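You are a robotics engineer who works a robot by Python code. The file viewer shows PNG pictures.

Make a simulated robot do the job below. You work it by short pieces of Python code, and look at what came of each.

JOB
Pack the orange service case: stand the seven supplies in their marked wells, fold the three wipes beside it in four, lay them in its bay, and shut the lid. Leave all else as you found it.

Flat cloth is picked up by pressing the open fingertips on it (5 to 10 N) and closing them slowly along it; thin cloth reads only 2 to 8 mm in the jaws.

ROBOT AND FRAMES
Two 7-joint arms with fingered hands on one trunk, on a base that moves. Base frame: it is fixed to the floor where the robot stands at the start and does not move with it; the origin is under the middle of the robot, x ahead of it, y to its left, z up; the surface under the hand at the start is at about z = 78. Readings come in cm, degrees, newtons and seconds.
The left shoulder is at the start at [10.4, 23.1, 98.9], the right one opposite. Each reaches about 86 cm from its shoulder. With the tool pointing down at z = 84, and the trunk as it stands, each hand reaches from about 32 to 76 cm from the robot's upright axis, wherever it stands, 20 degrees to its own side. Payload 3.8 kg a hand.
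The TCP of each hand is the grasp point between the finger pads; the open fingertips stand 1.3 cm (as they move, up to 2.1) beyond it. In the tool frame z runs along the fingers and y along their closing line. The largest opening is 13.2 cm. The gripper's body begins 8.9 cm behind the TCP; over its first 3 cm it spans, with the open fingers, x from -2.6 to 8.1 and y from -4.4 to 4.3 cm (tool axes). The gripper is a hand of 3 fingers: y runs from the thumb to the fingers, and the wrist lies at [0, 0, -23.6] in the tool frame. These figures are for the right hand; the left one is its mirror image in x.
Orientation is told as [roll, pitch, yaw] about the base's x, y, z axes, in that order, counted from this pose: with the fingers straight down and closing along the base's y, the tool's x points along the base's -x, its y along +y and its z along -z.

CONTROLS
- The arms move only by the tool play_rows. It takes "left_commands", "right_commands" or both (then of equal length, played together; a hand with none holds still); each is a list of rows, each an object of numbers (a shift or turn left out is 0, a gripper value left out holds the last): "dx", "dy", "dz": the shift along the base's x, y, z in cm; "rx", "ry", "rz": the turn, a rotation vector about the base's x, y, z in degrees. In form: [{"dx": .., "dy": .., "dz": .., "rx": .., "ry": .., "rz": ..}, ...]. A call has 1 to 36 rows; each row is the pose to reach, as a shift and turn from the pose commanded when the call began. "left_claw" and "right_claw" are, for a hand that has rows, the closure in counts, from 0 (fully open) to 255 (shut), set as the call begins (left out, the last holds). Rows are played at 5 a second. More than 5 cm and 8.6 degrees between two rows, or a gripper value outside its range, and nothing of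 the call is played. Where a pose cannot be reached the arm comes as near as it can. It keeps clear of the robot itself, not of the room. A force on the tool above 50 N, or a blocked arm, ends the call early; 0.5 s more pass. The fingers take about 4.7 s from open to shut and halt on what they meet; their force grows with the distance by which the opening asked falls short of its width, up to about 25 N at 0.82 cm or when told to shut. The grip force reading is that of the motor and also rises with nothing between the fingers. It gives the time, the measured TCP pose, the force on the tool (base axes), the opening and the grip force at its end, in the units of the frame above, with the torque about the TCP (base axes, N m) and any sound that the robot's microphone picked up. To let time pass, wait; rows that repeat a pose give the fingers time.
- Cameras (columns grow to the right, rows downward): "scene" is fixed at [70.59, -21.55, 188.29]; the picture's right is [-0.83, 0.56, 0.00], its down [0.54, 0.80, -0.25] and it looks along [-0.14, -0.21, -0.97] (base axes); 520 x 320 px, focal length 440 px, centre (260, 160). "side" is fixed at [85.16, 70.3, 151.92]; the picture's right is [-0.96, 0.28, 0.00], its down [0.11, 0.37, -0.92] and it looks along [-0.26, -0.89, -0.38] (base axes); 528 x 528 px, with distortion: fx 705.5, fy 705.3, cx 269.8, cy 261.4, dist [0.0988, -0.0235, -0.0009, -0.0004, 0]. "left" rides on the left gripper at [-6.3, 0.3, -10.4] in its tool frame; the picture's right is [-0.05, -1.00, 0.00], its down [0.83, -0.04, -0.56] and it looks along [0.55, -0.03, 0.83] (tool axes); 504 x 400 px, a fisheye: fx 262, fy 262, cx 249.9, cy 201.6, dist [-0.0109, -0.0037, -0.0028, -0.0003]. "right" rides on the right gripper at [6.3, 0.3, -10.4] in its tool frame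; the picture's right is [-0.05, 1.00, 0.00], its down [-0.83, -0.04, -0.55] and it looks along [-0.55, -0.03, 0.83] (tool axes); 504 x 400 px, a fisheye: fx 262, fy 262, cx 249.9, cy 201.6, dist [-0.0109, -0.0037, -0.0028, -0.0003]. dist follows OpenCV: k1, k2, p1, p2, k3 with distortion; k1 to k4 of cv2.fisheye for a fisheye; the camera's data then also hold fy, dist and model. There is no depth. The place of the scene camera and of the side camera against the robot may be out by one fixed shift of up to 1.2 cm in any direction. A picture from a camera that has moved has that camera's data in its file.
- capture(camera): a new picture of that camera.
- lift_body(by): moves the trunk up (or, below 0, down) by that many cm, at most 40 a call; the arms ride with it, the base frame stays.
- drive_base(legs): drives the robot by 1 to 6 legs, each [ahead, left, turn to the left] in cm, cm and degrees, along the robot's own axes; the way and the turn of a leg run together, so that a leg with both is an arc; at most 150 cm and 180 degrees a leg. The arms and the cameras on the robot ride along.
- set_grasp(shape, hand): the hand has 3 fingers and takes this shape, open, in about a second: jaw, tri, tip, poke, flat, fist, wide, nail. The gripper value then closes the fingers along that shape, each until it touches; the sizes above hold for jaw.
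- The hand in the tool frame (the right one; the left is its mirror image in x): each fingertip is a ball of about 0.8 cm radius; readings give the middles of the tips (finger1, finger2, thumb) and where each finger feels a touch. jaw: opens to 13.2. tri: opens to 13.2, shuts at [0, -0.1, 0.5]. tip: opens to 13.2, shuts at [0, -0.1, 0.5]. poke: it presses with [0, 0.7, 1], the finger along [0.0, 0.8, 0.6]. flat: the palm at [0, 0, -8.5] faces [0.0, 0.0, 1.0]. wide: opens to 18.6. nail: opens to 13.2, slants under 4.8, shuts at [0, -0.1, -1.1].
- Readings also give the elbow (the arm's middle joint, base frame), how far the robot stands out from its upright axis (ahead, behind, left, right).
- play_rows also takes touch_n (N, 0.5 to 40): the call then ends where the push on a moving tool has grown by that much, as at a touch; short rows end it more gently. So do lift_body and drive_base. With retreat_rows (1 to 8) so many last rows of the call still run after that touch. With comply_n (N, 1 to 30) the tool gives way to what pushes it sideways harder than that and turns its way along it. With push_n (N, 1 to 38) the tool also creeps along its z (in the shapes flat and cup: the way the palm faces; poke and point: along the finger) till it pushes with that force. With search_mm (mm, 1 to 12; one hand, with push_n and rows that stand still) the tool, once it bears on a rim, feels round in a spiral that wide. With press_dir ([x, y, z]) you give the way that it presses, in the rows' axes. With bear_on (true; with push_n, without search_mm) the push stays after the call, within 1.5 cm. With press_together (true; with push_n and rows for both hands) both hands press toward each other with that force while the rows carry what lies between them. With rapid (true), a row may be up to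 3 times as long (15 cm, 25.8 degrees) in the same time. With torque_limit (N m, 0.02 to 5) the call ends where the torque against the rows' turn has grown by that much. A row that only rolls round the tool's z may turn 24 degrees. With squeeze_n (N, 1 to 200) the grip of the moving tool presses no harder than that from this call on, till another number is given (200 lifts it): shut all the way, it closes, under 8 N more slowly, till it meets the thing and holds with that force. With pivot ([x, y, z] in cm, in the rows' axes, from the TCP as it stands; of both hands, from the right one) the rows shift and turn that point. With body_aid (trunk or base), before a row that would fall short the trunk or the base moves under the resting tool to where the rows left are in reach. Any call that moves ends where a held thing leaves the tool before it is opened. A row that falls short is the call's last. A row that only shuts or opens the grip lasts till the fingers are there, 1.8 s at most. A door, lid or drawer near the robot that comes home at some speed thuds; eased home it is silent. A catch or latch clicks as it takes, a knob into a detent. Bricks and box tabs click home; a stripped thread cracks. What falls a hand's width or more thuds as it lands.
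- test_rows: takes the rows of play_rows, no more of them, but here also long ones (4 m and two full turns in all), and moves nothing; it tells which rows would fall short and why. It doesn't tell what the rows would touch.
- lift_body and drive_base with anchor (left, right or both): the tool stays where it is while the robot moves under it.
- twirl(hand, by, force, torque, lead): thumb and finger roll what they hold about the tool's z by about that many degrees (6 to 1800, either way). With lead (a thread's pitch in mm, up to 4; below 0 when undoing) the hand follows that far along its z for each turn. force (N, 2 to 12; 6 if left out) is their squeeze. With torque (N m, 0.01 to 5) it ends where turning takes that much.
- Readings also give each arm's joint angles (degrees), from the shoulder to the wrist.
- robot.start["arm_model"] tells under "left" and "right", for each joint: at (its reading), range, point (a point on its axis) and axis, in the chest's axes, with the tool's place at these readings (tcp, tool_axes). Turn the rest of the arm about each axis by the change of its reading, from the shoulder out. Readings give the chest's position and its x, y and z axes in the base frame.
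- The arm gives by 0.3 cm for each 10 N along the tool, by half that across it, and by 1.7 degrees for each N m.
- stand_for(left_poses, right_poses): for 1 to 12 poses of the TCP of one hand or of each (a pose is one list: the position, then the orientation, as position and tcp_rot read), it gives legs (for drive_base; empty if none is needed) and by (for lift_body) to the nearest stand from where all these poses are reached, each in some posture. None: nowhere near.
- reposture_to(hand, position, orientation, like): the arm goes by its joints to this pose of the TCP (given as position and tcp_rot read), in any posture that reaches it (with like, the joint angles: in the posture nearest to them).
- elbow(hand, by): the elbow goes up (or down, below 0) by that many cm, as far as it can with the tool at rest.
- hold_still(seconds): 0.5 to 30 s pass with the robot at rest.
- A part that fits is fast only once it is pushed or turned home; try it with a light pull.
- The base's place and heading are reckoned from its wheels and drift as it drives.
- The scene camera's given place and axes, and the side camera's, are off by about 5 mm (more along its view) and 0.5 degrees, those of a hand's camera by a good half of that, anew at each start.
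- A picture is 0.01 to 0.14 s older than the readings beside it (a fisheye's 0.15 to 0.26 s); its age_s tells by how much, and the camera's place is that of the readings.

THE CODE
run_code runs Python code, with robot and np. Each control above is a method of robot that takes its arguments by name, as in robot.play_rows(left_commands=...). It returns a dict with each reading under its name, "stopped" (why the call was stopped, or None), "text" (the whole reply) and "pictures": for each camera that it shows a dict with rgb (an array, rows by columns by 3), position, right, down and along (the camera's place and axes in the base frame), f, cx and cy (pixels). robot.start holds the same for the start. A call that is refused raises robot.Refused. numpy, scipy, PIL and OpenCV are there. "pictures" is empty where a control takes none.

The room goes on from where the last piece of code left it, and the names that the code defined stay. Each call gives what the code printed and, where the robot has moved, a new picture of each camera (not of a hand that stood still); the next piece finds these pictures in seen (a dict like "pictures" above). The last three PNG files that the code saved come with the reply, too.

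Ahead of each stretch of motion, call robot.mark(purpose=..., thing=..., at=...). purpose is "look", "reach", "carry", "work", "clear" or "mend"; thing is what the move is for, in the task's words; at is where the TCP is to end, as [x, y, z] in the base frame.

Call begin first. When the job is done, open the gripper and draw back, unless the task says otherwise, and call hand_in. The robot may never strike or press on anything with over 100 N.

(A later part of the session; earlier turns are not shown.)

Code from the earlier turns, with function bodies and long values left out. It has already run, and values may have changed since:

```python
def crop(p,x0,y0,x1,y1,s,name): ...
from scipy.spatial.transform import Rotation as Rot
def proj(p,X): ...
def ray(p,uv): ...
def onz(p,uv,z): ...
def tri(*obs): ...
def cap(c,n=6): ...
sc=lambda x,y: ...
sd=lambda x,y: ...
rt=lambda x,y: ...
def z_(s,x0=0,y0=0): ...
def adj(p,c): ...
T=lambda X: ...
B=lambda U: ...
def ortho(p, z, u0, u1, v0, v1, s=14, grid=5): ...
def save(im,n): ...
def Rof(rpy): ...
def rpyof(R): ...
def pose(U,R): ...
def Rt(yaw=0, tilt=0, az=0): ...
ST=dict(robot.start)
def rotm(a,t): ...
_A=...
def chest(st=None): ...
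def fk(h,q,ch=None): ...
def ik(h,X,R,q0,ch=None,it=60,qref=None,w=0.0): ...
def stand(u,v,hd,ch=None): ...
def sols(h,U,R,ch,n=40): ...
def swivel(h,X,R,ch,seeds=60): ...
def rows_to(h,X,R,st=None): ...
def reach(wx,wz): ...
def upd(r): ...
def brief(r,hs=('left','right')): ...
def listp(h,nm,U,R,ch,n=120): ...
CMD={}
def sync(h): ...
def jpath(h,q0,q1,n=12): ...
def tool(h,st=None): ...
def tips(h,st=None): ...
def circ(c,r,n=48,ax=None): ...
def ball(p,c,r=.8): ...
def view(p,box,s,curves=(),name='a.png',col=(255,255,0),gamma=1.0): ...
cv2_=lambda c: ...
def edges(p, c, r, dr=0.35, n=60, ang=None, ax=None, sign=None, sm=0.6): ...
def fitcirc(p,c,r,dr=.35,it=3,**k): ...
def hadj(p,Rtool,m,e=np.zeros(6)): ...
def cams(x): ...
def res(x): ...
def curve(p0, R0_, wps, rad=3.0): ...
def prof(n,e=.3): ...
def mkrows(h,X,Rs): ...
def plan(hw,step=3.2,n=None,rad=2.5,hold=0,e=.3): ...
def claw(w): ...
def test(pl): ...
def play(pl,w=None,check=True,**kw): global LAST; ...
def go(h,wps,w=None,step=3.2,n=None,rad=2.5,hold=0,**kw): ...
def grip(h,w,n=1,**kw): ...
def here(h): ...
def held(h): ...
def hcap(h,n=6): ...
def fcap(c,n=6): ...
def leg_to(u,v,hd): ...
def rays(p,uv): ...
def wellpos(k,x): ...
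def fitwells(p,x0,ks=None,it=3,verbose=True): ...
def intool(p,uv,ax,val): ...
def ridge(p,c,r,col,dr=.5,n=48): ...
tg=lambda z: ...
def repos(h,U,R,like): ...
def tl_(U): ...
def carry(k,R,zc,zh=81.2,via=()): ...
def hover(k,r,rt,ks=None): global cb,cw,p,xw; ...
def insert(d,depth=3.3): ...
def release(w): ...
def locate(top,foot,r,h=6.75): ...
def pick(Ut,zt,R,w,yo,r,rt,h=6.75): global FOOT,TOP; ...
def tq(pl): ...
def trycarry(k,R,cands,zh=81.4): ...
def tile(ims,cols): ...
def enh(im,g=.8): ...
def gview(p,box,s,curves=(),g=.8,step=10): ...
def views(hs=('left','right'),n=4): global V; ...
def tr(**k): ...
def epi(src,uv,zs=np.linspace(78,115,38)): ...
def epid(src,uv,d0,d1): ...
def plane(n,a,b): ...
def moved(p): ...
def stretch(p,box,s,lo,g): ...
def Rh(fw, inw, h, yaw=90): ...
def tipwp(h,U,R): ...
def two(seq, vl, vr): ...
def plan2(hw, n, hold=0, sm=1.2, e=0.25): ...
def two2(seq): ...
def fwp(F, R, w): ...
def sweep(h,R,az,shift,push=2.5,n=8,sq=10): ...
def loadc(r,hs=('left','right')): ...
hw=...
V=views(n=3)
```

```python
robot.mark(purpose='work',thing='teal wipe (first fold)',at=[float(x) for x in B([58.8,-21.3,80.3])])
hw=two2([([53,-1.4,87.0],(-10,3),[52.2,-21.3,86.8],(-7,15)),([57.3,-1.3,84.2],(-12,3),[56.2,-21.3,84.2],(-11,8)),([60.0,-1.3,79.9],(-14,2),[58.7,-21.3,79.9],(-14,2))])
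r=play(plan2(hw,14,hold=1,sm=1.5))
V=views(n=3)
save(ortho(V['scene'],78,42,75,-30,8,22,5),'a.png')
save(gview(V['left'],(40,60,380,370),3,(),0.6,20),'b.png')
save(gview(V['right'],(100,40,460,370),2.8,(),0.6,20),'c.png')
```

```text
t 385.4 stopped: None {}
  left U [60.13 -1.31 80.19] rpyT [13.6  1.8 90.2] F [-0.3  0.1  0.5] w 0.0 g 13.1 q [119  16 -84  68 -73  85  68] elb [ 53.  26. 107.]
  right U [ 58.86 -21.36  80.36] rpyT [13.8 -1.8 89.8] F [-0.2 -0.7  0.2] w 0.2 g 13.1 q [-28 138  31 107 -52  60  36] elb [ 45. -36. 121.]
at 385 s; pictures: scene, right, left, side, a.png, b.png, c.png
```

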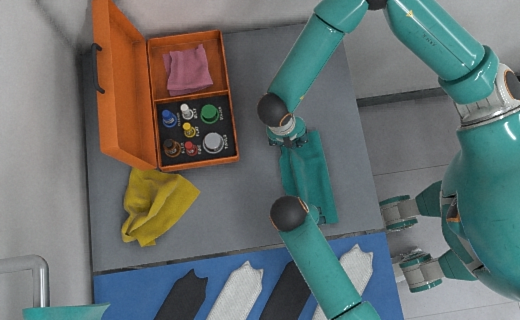

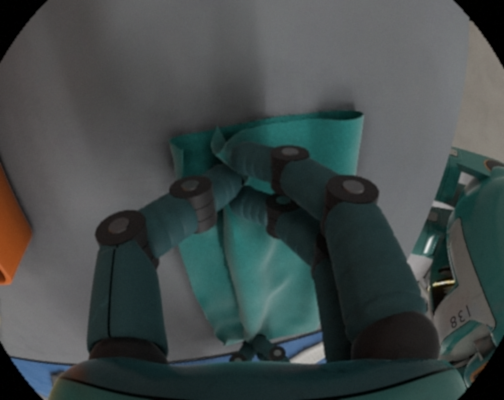

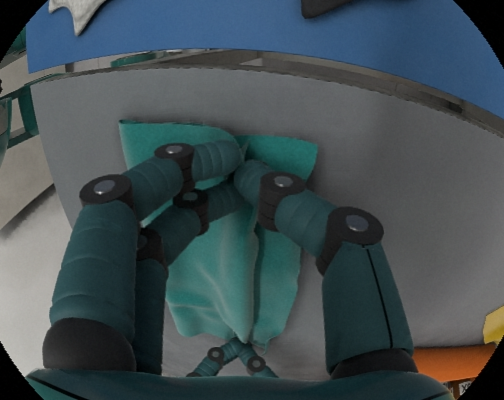

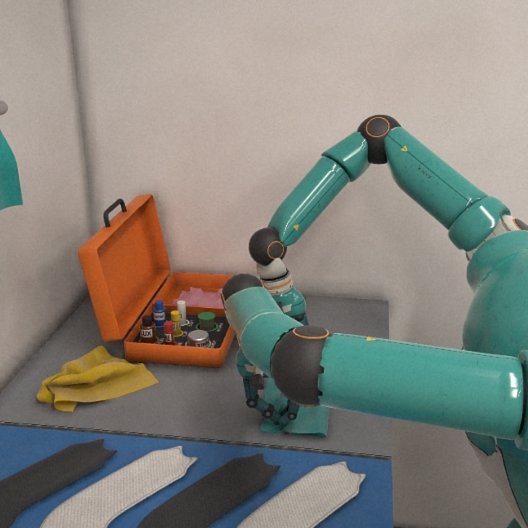

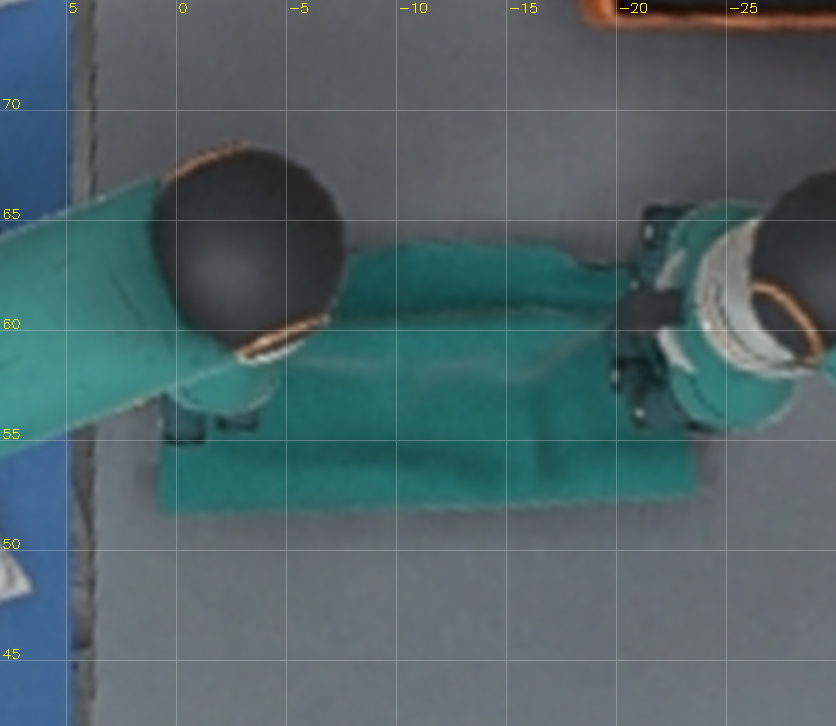

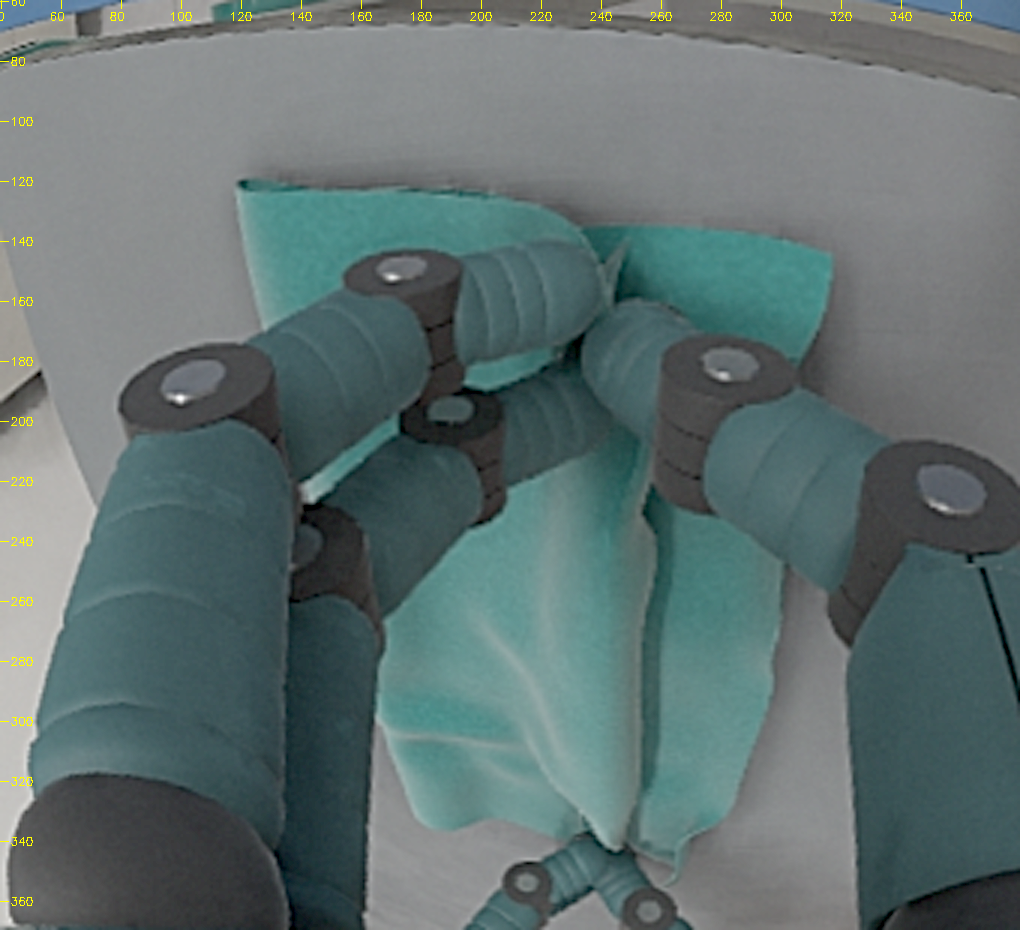

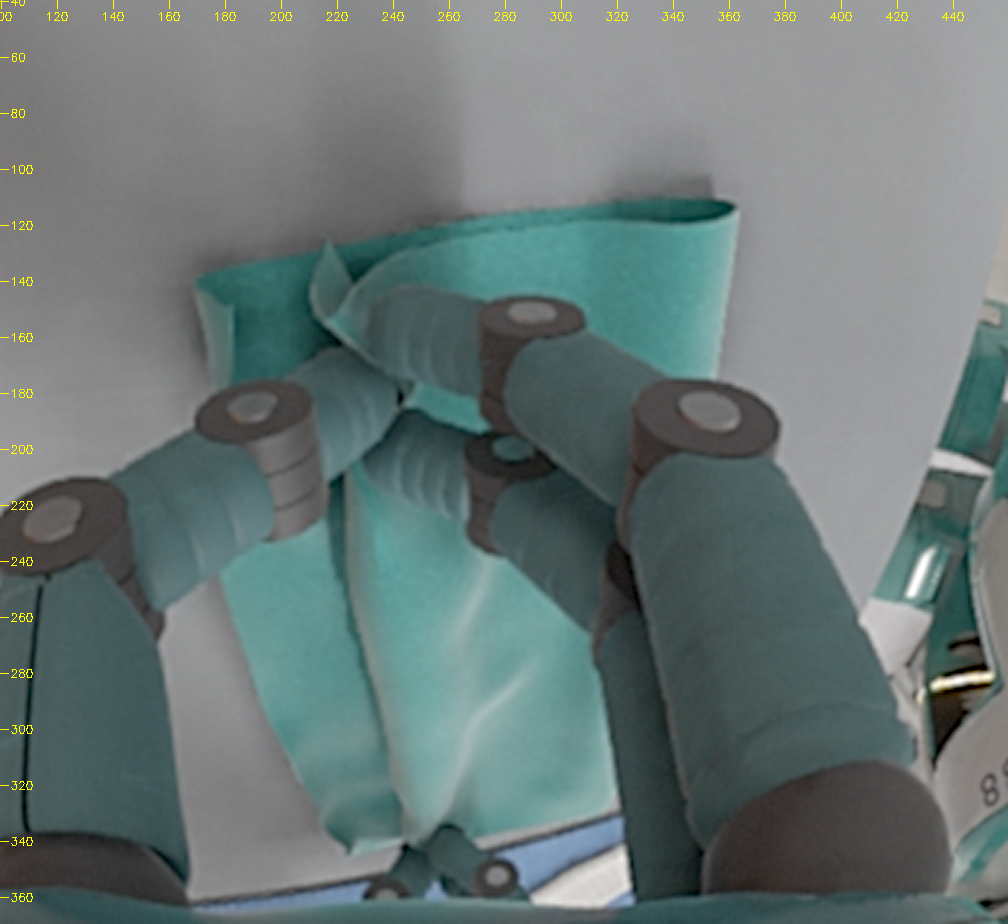

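```python
robot.mark(purpose='work',thing='teal wipe (set down and spread the corners)',at=[float(x) for x in B([59.9,-21.3,79.4])])
RNL=Rt(90,0.8,180);RN=Rt(90,1.0,180)
r=play(plan({'left':[([61.1,-1.3,79.65],RNL)],'right':[([59.8,-21.3,79.65],RN)]},n=4))
r=play({h:(np.array([CMD[h][0]]*3),Rot.from_matrix([CMD[h][1]]*3)) for h in ('left','right')},check=False,push_n=3,bear_on=True)
r=play({h:(np.array([CMD[h][0]]*7),Rot.from_matrix([CMD[h][1]]*7)) for h in ('left','right')},{'left':3.4,'right':3.4},check=False,push_n=3,squeeze_n=200)
V=views(n=3)
save(ortho(V['scene'],78,42,75,-30,8,22,5),'a.png')
save(gview(V['left'],(40,60,380,370),3,(),0.6,20),'b.png')
save(gview(V['right'],(100,40,460,370),2.8,(),0.6,20),'c.png')
```

```text
t 386.7 stopped: None {}
  left U [61.07 -1.3  79.49] rpyT [ 0.8  0.  89.9] F [-0.7 -0.2  1.3] w 0.0 g 13.4 q [123  18 -89  79 -82  77  78] elb [ 53.  27. 110.]
  right U [ 59.83 -21.35  79.62] rpyT [ 1.1  0.1 89.9] F [-0.1 -0.3 -0.1] w 0.04 g 13.2 q [-20 136  25 118 -69  49  50] elb [ 44. -37. 122.]
t 387.6 stopped: None {}
  left U [61.13 -1.32 79.45] rpyT [ 0.9  0.  90. ] F [-0.8  0.1  2.7] w 0.0 g 12.6 q [123  18 -89  79 -82  77  78] elb [ 53.  27. 110.]
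  right U [ 59.78 -21.32  79.34] rpyT [ 1.1  0.  89.9] F [ 0.7 -0.2  1.4] w 0.0 g 13.6 q [-21 136  25 118 -69  48  50] elb [ 44. -37. 122.]
t 390.1 stopped: None {}
  left U [61.12 -1.3  79.32] rpyT [ 0.9  0.  90. ] F [0.5 0.3 3.4] w 3.34 g 0.0 q [123  18 -89  79 -82  77  78] elb [ 53.  26. 109.]
  right U [ 59.8  -21.29  79.18] rpyT [ 1.2  0.1 89.9] F [ 0.5 -1.2  4.5] w 2.08 g 1.5 q [-21 137  25 118 -69  48  50] elb [ 44. -37. 122.]
at 390 s; pictures: scene, right, left, side, a.png, b.png, c.png
```

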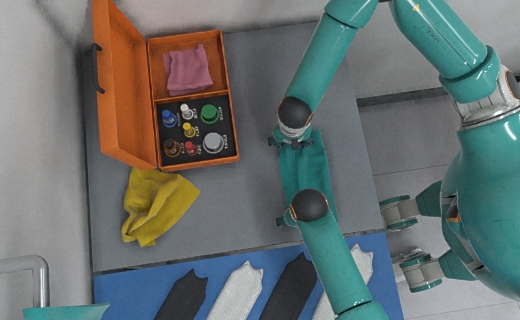

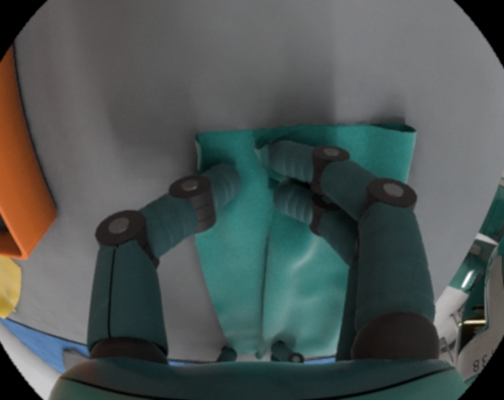

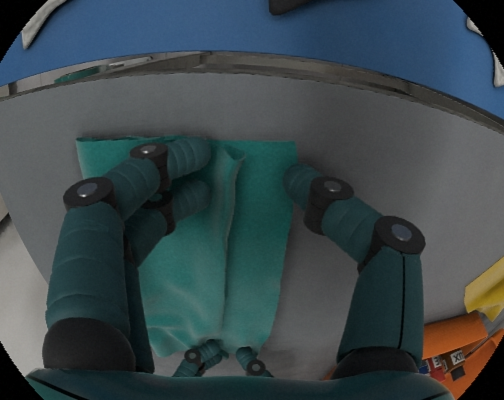

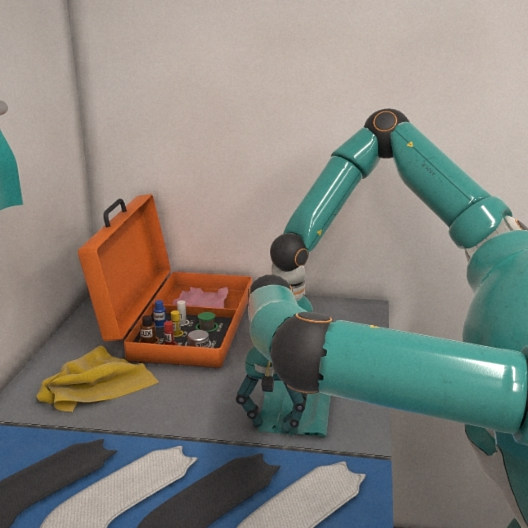

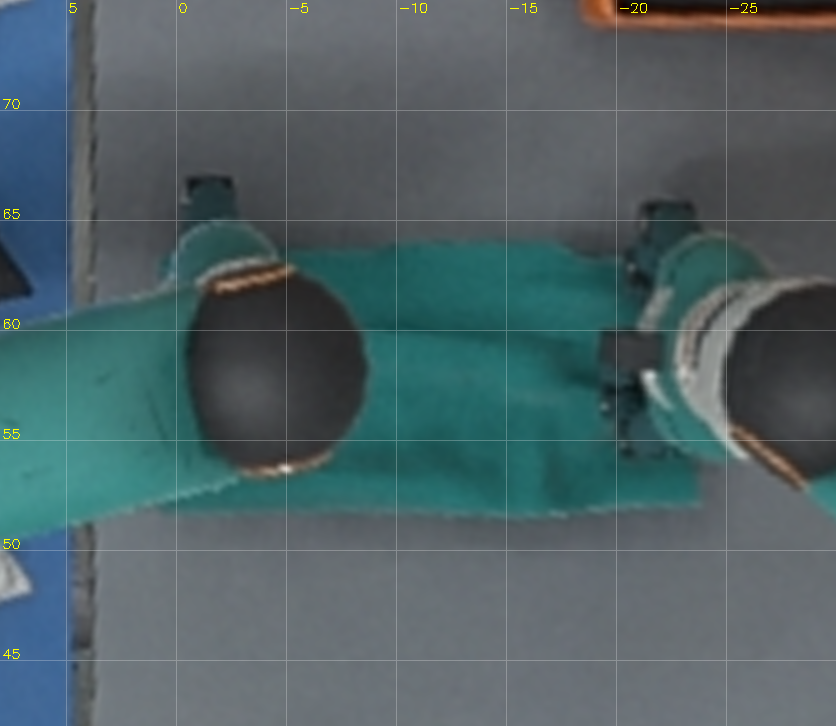

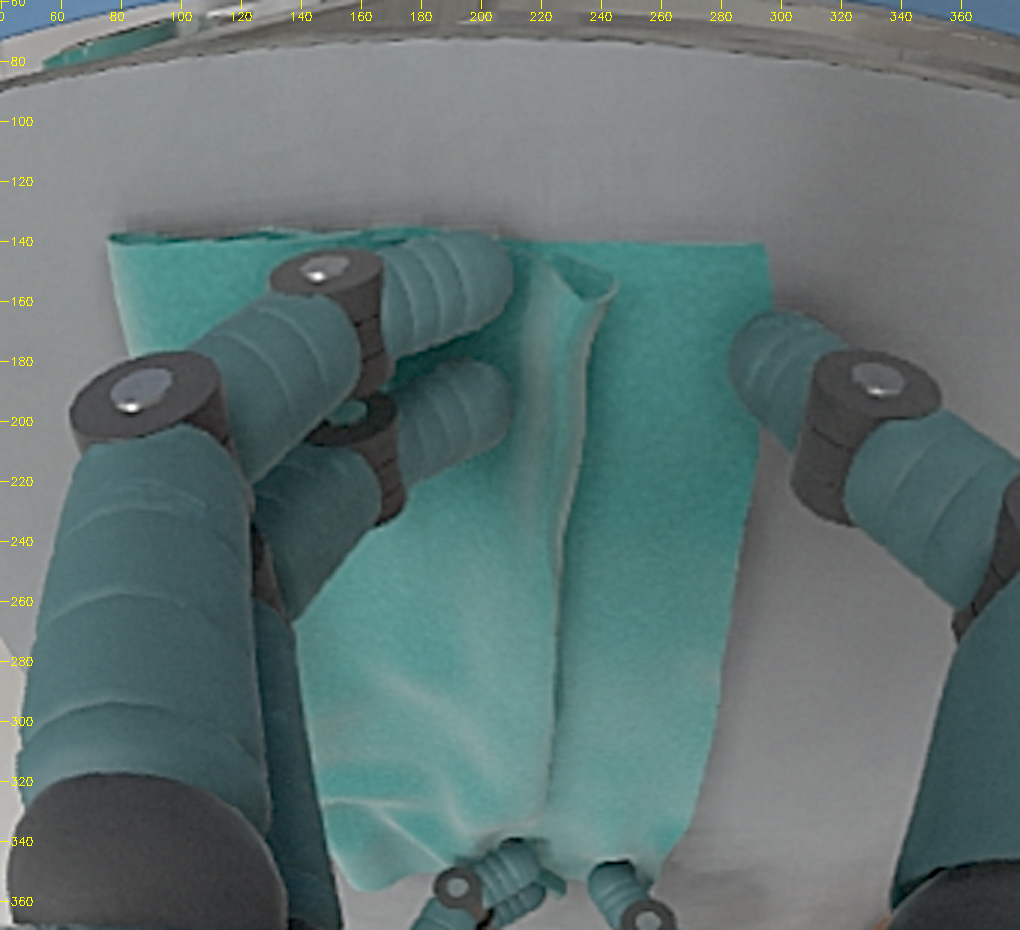

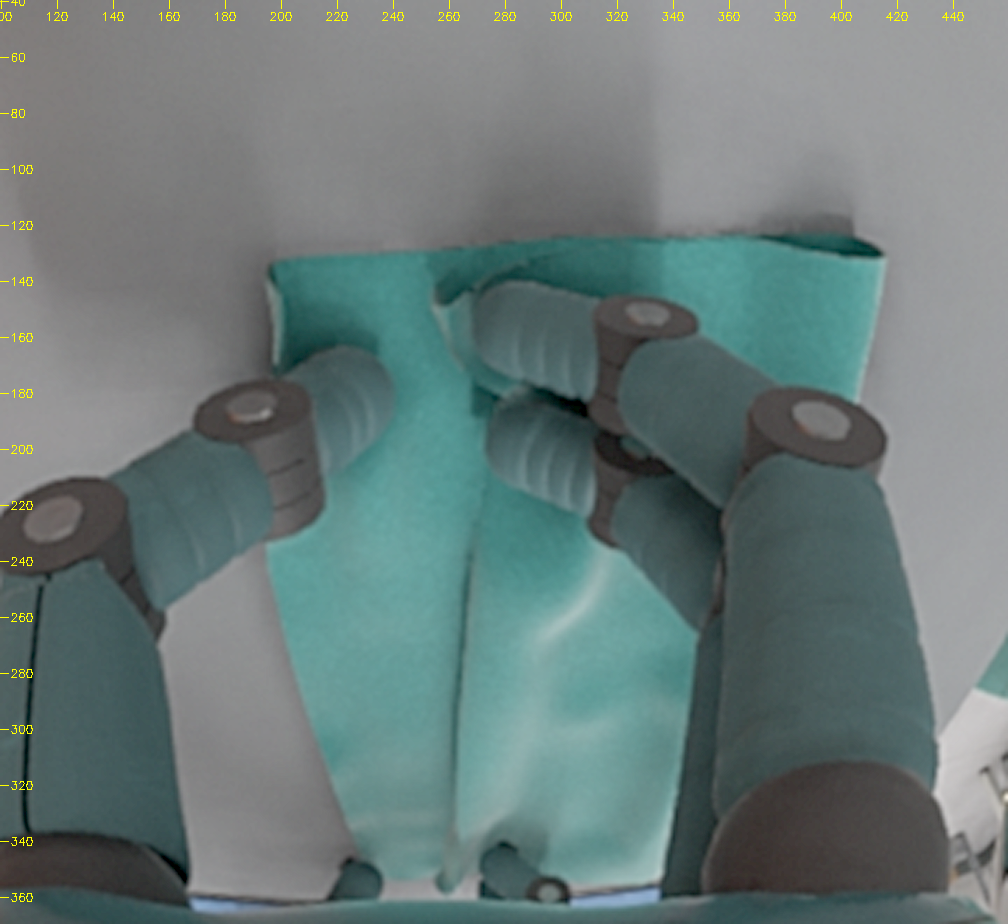

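```python
RF=Rt(90,3.5,0)
pL,pR=here('left'),here('right')
r=play(plan({'left':[(pL+np.array([1.7,0,.15]),RF)],'right':[(pR+np.array([2.4,-.3,.2]),RF)]},n=6),check=False,push_n=2)
robot.mark(purpose='clear',thing='teal wipe',at=[float(x) for x in B([61,-23,84])])
pL,pR=here('left'),here('right')
r=play(plan({'left':[(pL+np.array([0,.3,2.5]),RF),([63,4,85],Rt(90,8,-90))],'right':[(pR+np.array([0,0,2.5]),RF),([60.5,-23.5,84],Rt(108))]},n=7,rad=1.2),{'left':3.4,'right':4.6})
V=views(n=3)
save(ortho(V['scene'],78,42,75,-30,8,22,5),'a.png')
save(gview(V['left'],(80,80,340,320),3.6,(),0.6,20),'b.png')
save(gview(V['right'],(100,40,460,340),2.8,(),0.6,20),'c.png')
```

```text
t 391.8 stopped: None {}
  left U [62.72 -1.29 79.55] rpyT [-3.7 -0.1 89.9] F [-0.5 -0.   0.9] w 3.37 g 0.0 q [124  18 -90  79 -85  75  80] elb [ 53.  26. 110.]
  right U [ 62.11 -21.65  79.42] rpyT [-3.4  0.2 89.8] F [-1.4  0.1  2.7] w 2.08 g 0.7 q [-20 137  24 116 -72  45  52] elb [ 44. -37. 122.]
t 393.7 stopped: None {}
  left U [63.08  3.98 84.96] rpyT [-0.   7.9 90.2] F [-0.2  0.1  0.3] w 3.41 g 0.1 q [122  33 -84  90 -80  75  74] elb [ 52.  35. 112.]
  right U [ 60.52 -23.52  83.97] rpyT [ -0.3  -0.2 108.3] F [-0.1 -0.2  0. ] w 4.63 g 0.0 q [-10 128  24 117 -69  60  28] elb [ 40. -41. 122.]
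at 394 s; pictures: scene, right, left, side, a.png, b.png, c.png
```

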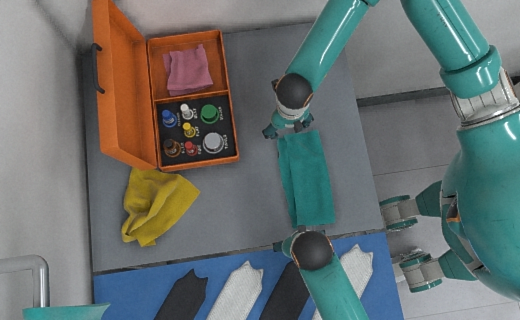

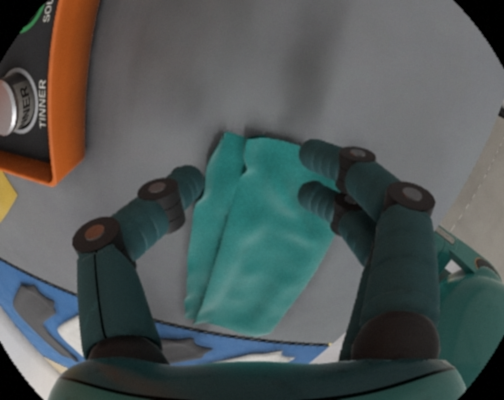

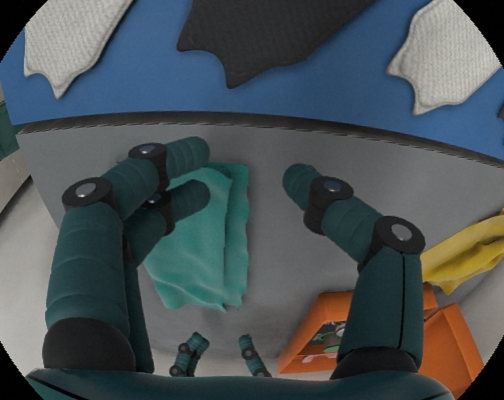

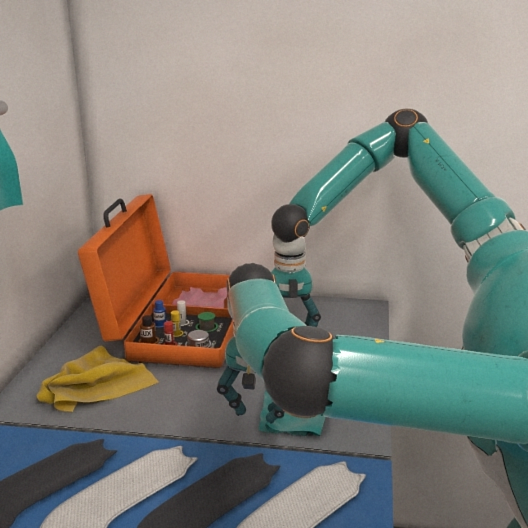

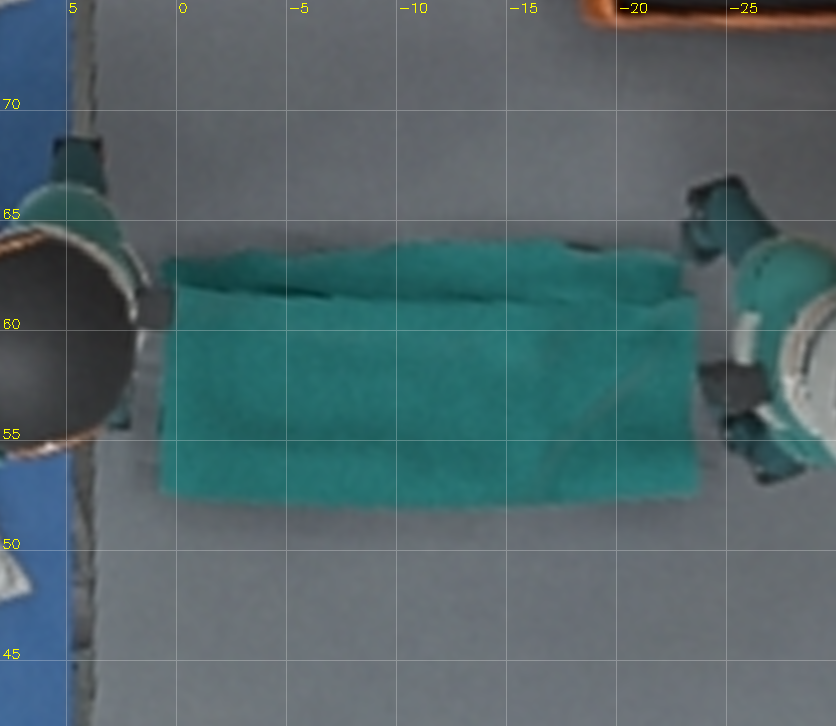

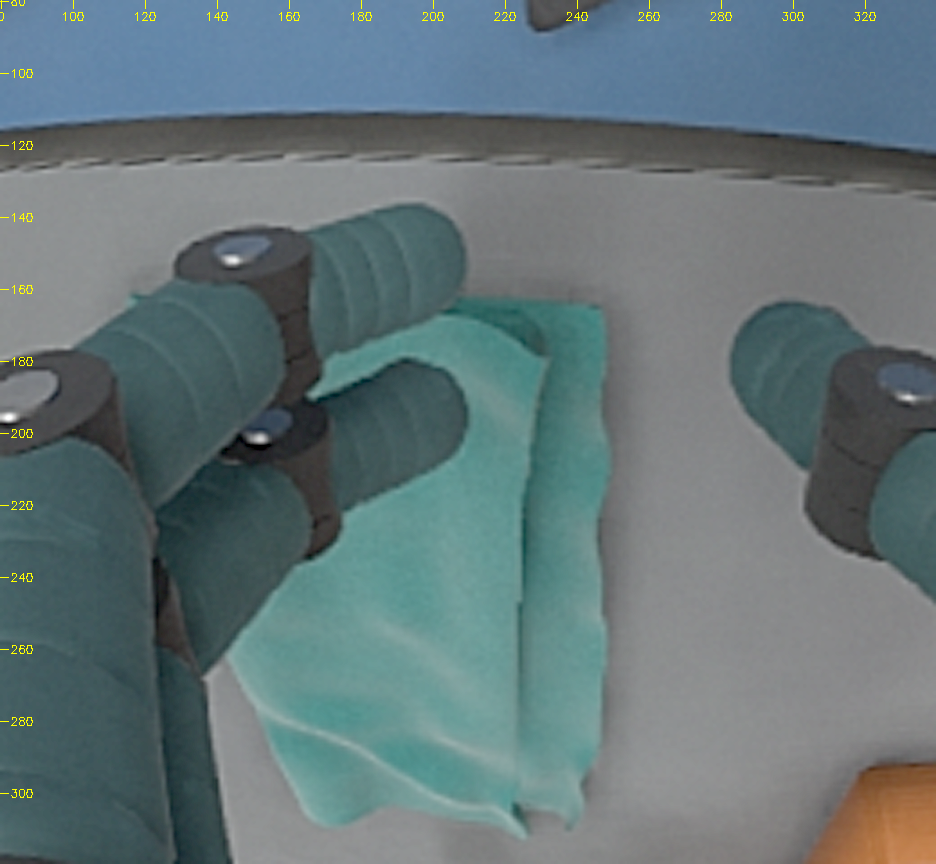

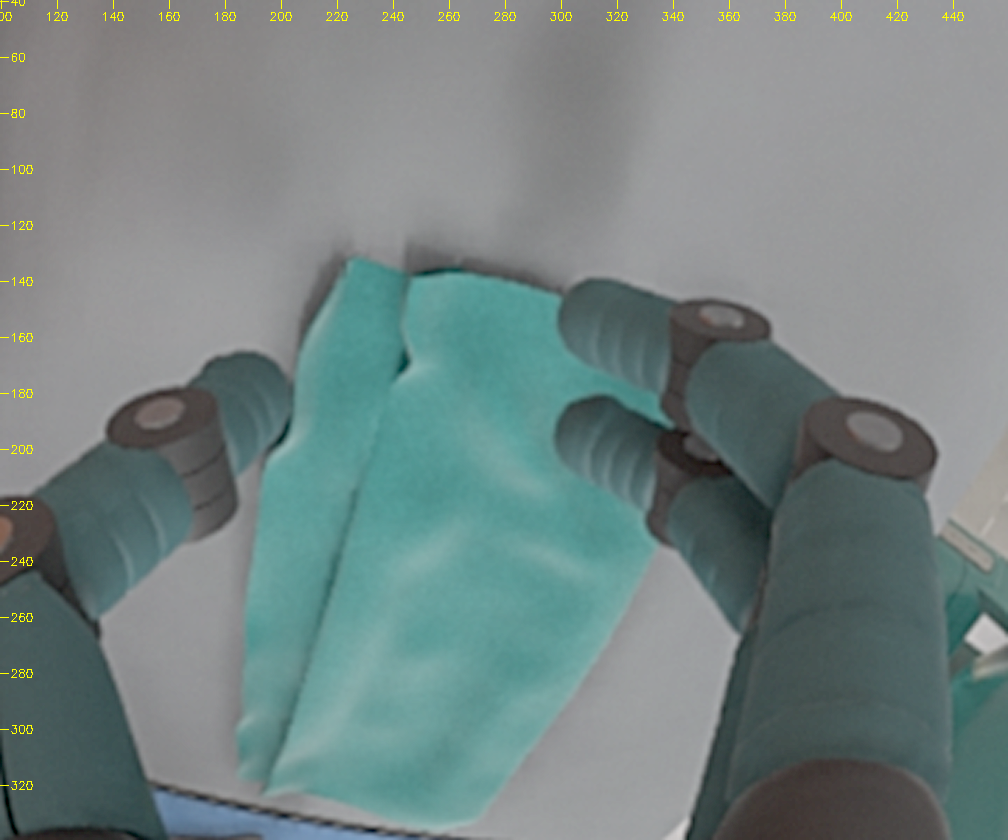

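```python
def testseq(h,wps):
    X=np.array([B(w[0]) for w in wps]);Rs=Rot.from_matrix([w[1] for w in wps])
    r=robot.test_rows(**{h+'_commands':mkrows(h,X,Rs)});print(r['text'][:700])
seq=[([57.5,-22,82],Rt(179)),([57.5,-22,79.4],Rt(179,2,90)),([57.5,-19,79.4],Rt(179,2,90)),([57.5,-14,86],Rt(179,10,-90)),([57.5,-9,86],Rt(179,18,-90)),([57.5,-4,81],Rt(179,28,-90)),([57.5,2,80.5],Rt(179)),([57.5,-9,84],Rt(179)),([57.5,-9,79.4],Rt(179)),([59,-9,92],Rt(175))]
testseq('right',seq)
testseq('right',seq+[([63,-24,95],Rt(150,4,0)),([70,-39,96],Rt(115,10,0)),([79,-45,95.5],Rt(95,15,0)),([88.4,-45.8,91.6],Rt(90,22,0)),([84.3,-45.8,87],Rt(90,17,0)),([80.4,-45.8,81.5],Rt(90,9,0))])
print(robot.start['arm_model']['right'] if False else _A['right'][5])
```

```text
right hand would fall short: row 5, 6, 7, 8 (row 5: joint 2 at its end (1 is at the shoulder); short by 1.5 cm and 2.0 degrees; another posture of the arm reaches the last pose; with body_aid the robot looks for a place from which the rows are in reach)
right fingertips at the last pose, as now bent (base frame): [[49.2, -36.4, 91.4], [47.2, -35.2, 91.4], [51.3, -30.3, 91.6]]
right hand would fall short: row 5, 6, 7, 8, 14, 15 (row 5: joint 2 at its end (1 is at the shoulder); short by 1.5 cm and 2.0 degrees; another posture of the arm reaches the last pose; with body_aid the robot looks for a place from which the rows are in reach)
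right fingertips at the last pose, as now bent (base frame): [[50.4, -75.4, 80.5], [51.4, -73.2, 80.5], [56.5, -76.9, 81.6]]
[[ -66.  170.]
 [ -23.  147.]
 [-147.  147.]
 [   2.  144.]
 [-164.  164.]
 [-115.  115.]
 [-172.  172.]]
at 394 s; pictures: scene, side
```

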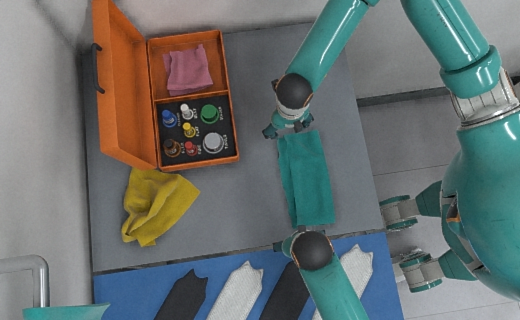

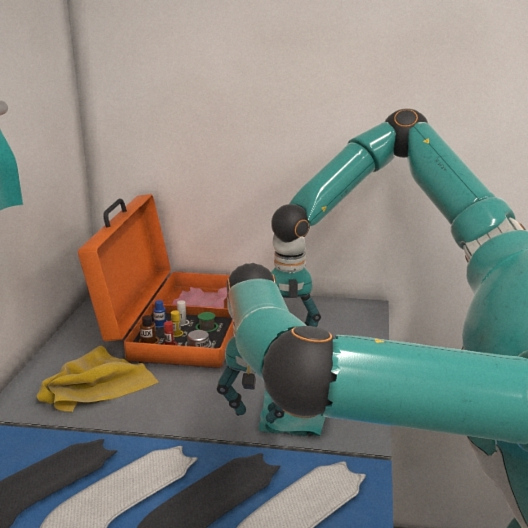

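```python
q0=np.array(ST['right_joint angles']);U1=[57.5,-22.3,84];R1=Rt(179,1.8,90)
q1,e=ik('right',B(U1),R1,[106,103,-92,128,-85,67,-35]);print(q1.round(0),e)
jpath('right',q0,q1,10)
```

```text
[110. 105. -89. 130. -82.  73. -33.] 0.0015978368097131742
  tcp [ 61. -23.  84.] z [ 0.  0. -1.] elb [ 40. -41. 122.] wr [ 60. -24. 108.]
  tcp [ 60. -26.  85.] z [ 0. -0. -1.] elb [ 38. -42. 122.] wr [ 60. -26. 109.]
  tcp [ 60. -28.  86.] z [ 0. -0. -1.] elb [ 36. -43. 121.] wr [ 59. -28. 109.]
  tcp [ 60. -29.  86.] z [ 0.1 -0.  -1. ] elb [ 35. -44. 120.] wr [ 58. -29. 109.]
  tcp [ 59. -29.  85.] z [ 0.1  0.  -1. ] elb [ 35. -45. 119.] wr [ 58. -29. 109.]
  tcp [ 59. -28.  85.] z [ 0.  0. -1.] elb [ 35. -46. 118.] wr [ 58. -29. 108.]
  tcp [ 58. -27.  84.] z [ 0.   0.1 -1. ] elb [ 35. -46. 116.] wr [ 58. -28. 108.]
  tcp [ 58. -25.  84.] z [ 0.   0.1 -1. ] elb [ 36. -46. 115.] wr [ 58. -27. 107.]
  tcp [ 58. -24.  84.] z [ 0.   0.1 -1. ] elb [ 38. -46. 115.] wr [ 58. -25. 107.]
  tcp [ 57. -22.  84.] z [-0.  0. -1.] elb [ 39. -45. 115.] wr [ 57. -23. 108.]
at 394 s; pictures: none, as the robot has not moved
```

```python
robot.mark(purpose='reach',thing='teal wipe (right end, both layers)',at=[float(x) for x in B([57.5,-21.6,79.4])])
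repos('right',U1,R1,q1)
g=fwp([57.5,-24.8,79.6],R1,4.8)
r=play(plan({'right':[g],'left':[([63,12,89],Rt(88,15,-100)),([63,19,92],Rt(85,23,-102))]},n=8,rad=1.5,hold=1),{'right':4.8})
TQ0={h:np.array(r[h+'_wrist_torque']) for h in ('left','right')}
V=views(n=3)
save(ortho(V['right'],78.1,48,68,-30,-8,36,2),'a.png')
save(gview(V['right'],(120,20,380,290),3.3,(),0.6,20),'b.png')
print(np.array([T(x) for x in tips('right')]).round(2))
```

```text
t 398.4 stopped: None {}
  right U [ 57.52 -22.28  84.02] rpyT [ -1.9   0.  178.9] F [-0.3 -0.1  0. ] w 4.63 g 0.0 q [ 99 105 -77 130 -82  74 -33] elb [ 39. -45. 115.]
t 400.4 stopped: None {}
  right U [ 57.55 -21.62  80.2 ] rpyT [ -2.   -0.1 178.9] F [-0.2 -0.1  0.1] w 4.78 g 0.1 q [ 95 102 -79 130 -88  69 -30] elb [ 41. -45. 113.]
  left U [63.07 18.98 91.96] rpyT [ 2.9 23.  85.5] F [-0.3  0.1  0.1] w 3.41 g 0.0 q [113  63 -72  99 -65  77  48] elb [ 45.  51. 112.]
[[ 58.73 -24.88  79.57]
 [ 56.33 -24.71  79.61]
 [ 57.67 -18.36  79.91]]
at 400 s; pictures: scene, right, left, side, a.png, b.png
```

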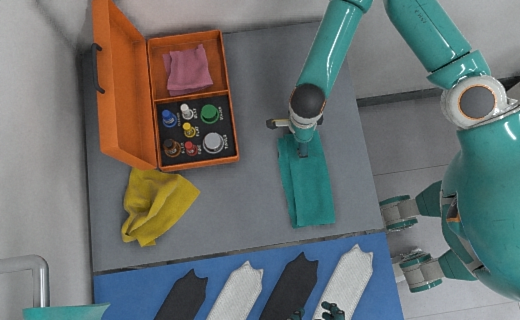

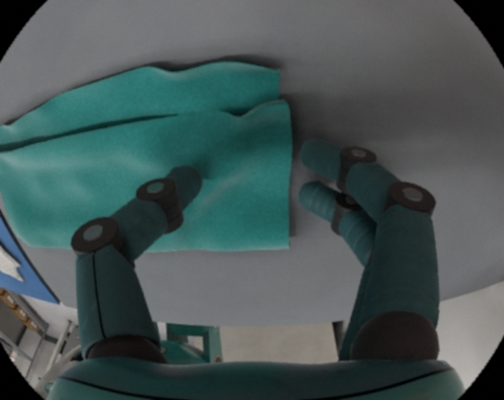

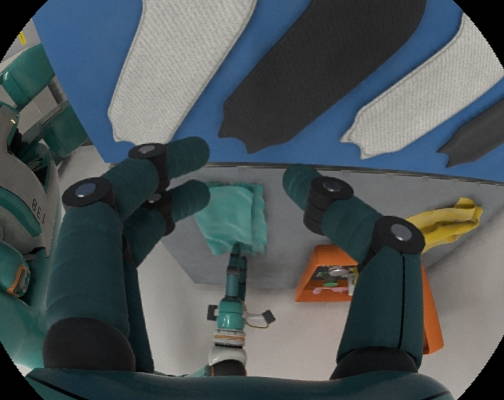

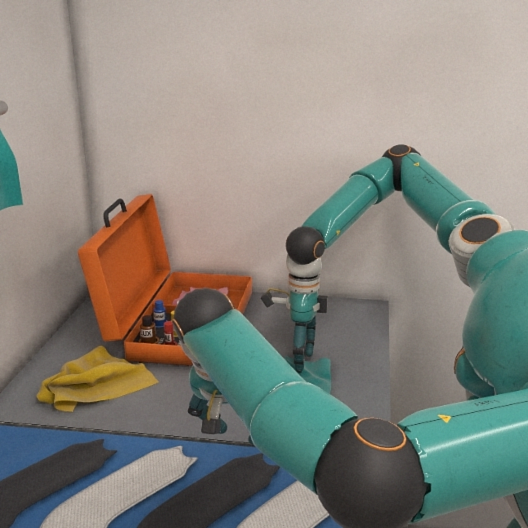

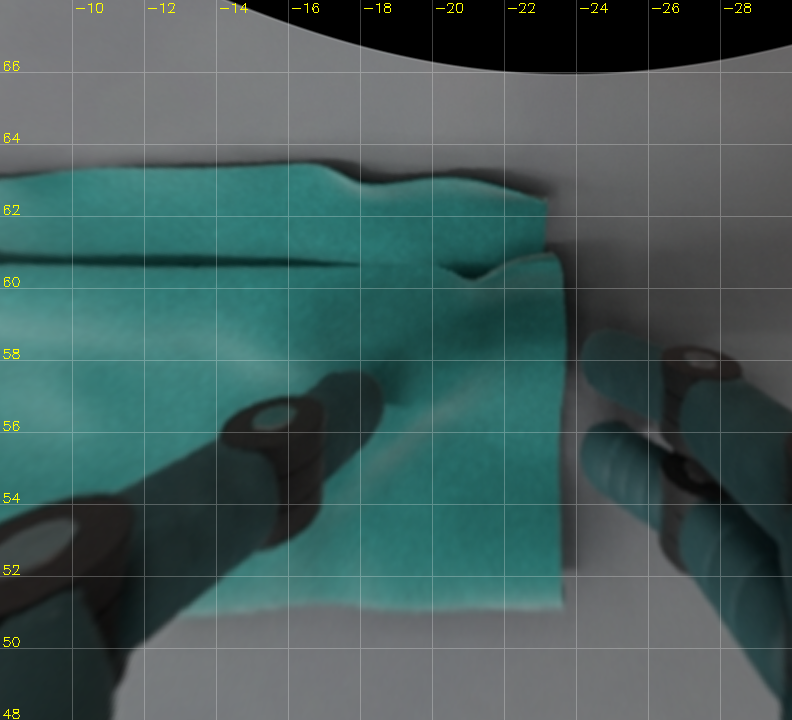

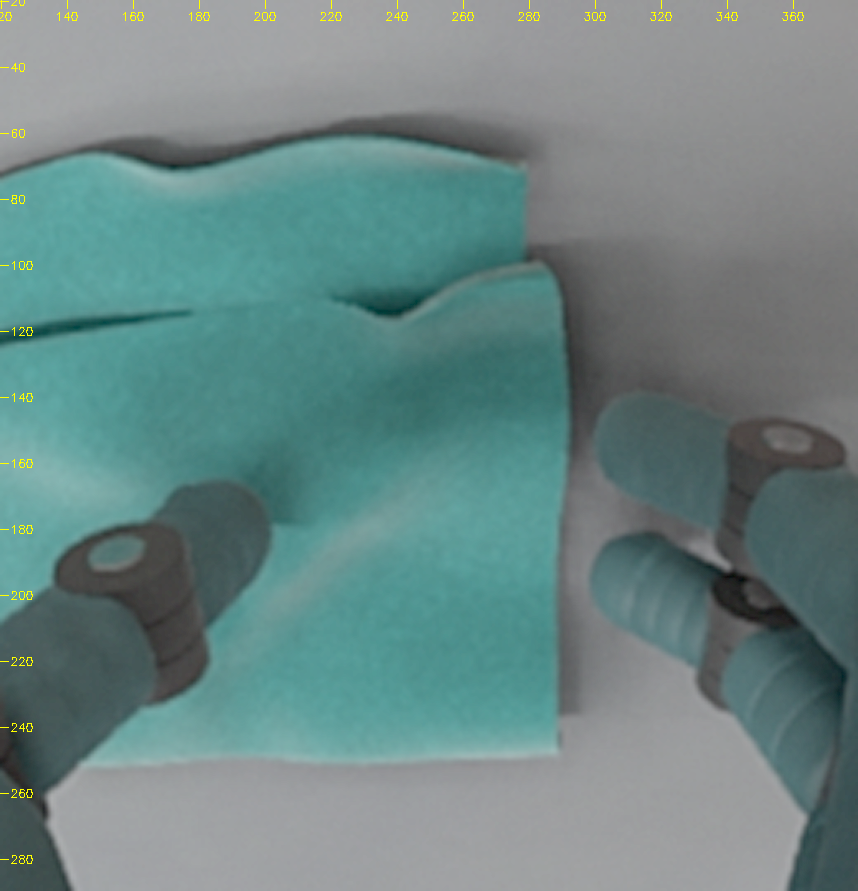

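```python
r=go('right',[([57.55,-21.55,79.55],R1)],n=3)
r=play({'right':(np.array([CMD['right'][0]]*4),Rot.from_matrix([R1]*4))},check=False,push_n=4.5,bear_on=True)
loadc(r,['right'])
```

```text
t 401.3 stopped: None {}
  right U [ 57.54 -21.52  79.53] rpyT [ -2.   -0.1 178.9] F [ 0.1 -0.2  0.3] w 4.78 g 0.0 q [ 94 101 -79 130 -89  69 -30] elb [ 41. -45. 113.]
t 402.3 stopped: None {}
  right U [ 57.55 -21.53  79.32] rpyT [ -1.8   0.  178.8] F [-0.4 -0.2  4.4] w 4.81 g 0.1 q [ 94 101 -80 130 -89  69 -29] elb [ 41. -45. 113.]
right load centre du,dv -1.7 -2.8 4.4 [78.74 78.74 79.02]
at 402 s; pictures: scene, right, side
```

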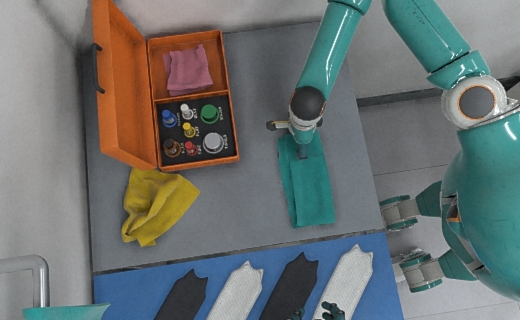

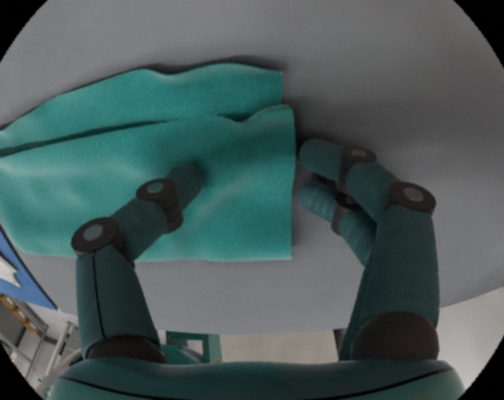

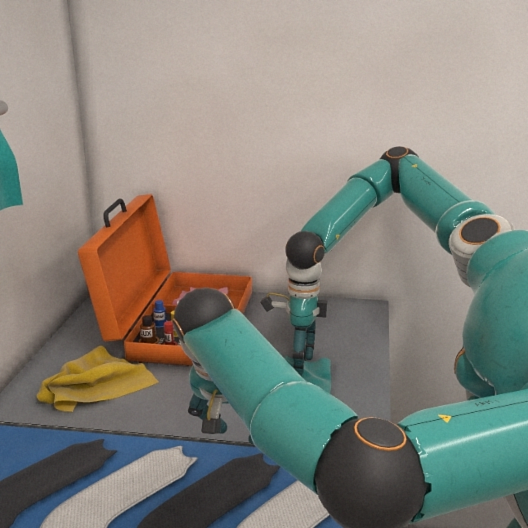

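```python
R2=Rt(179,1.3,115);p=here('right')
X=np.array([B(p+np.array([0,1.5*s,0])) for s in np.r_[np.linspace(.2,1,6),1]])
r=play({'right':(X,Rot.from_matrix([R2]*len(X)))},{'right':1.8},check=False,push_n=4,bear_on=True)
loadc(r,['right']);print(np.array([T(x) for x in tips('right')]).round(2))
V=views(n=3)
save(gview(V['right'],(120,20,380,290),3.3,(),0.6,20),'b.png')
save(gview(V['side'],(260,330,350,410),9,(),0.6,20),'c.png')
```

```text
t 404.1 stopped: None {}
  right U [ 57.58 -20.07  79.19] rpyT [ -1.3  -0.5 179.4] F [-0.2 -1.1  6.5] w 0.93 g 1.6 q [ 94  98 -79 130 -90  70 -27] elb [ 42. -44. 112.]
right load centre du,dv -0.8 0.3 6.5 [78.88 78.92 79.05]
[[ 58.77 -21.09  78.88]
 [ 56.39 -21.09  78.92]
 [ 57.55 -19.24  79.05]]
at 404 s; pictures: scene, right, side, b.png, c.png
```

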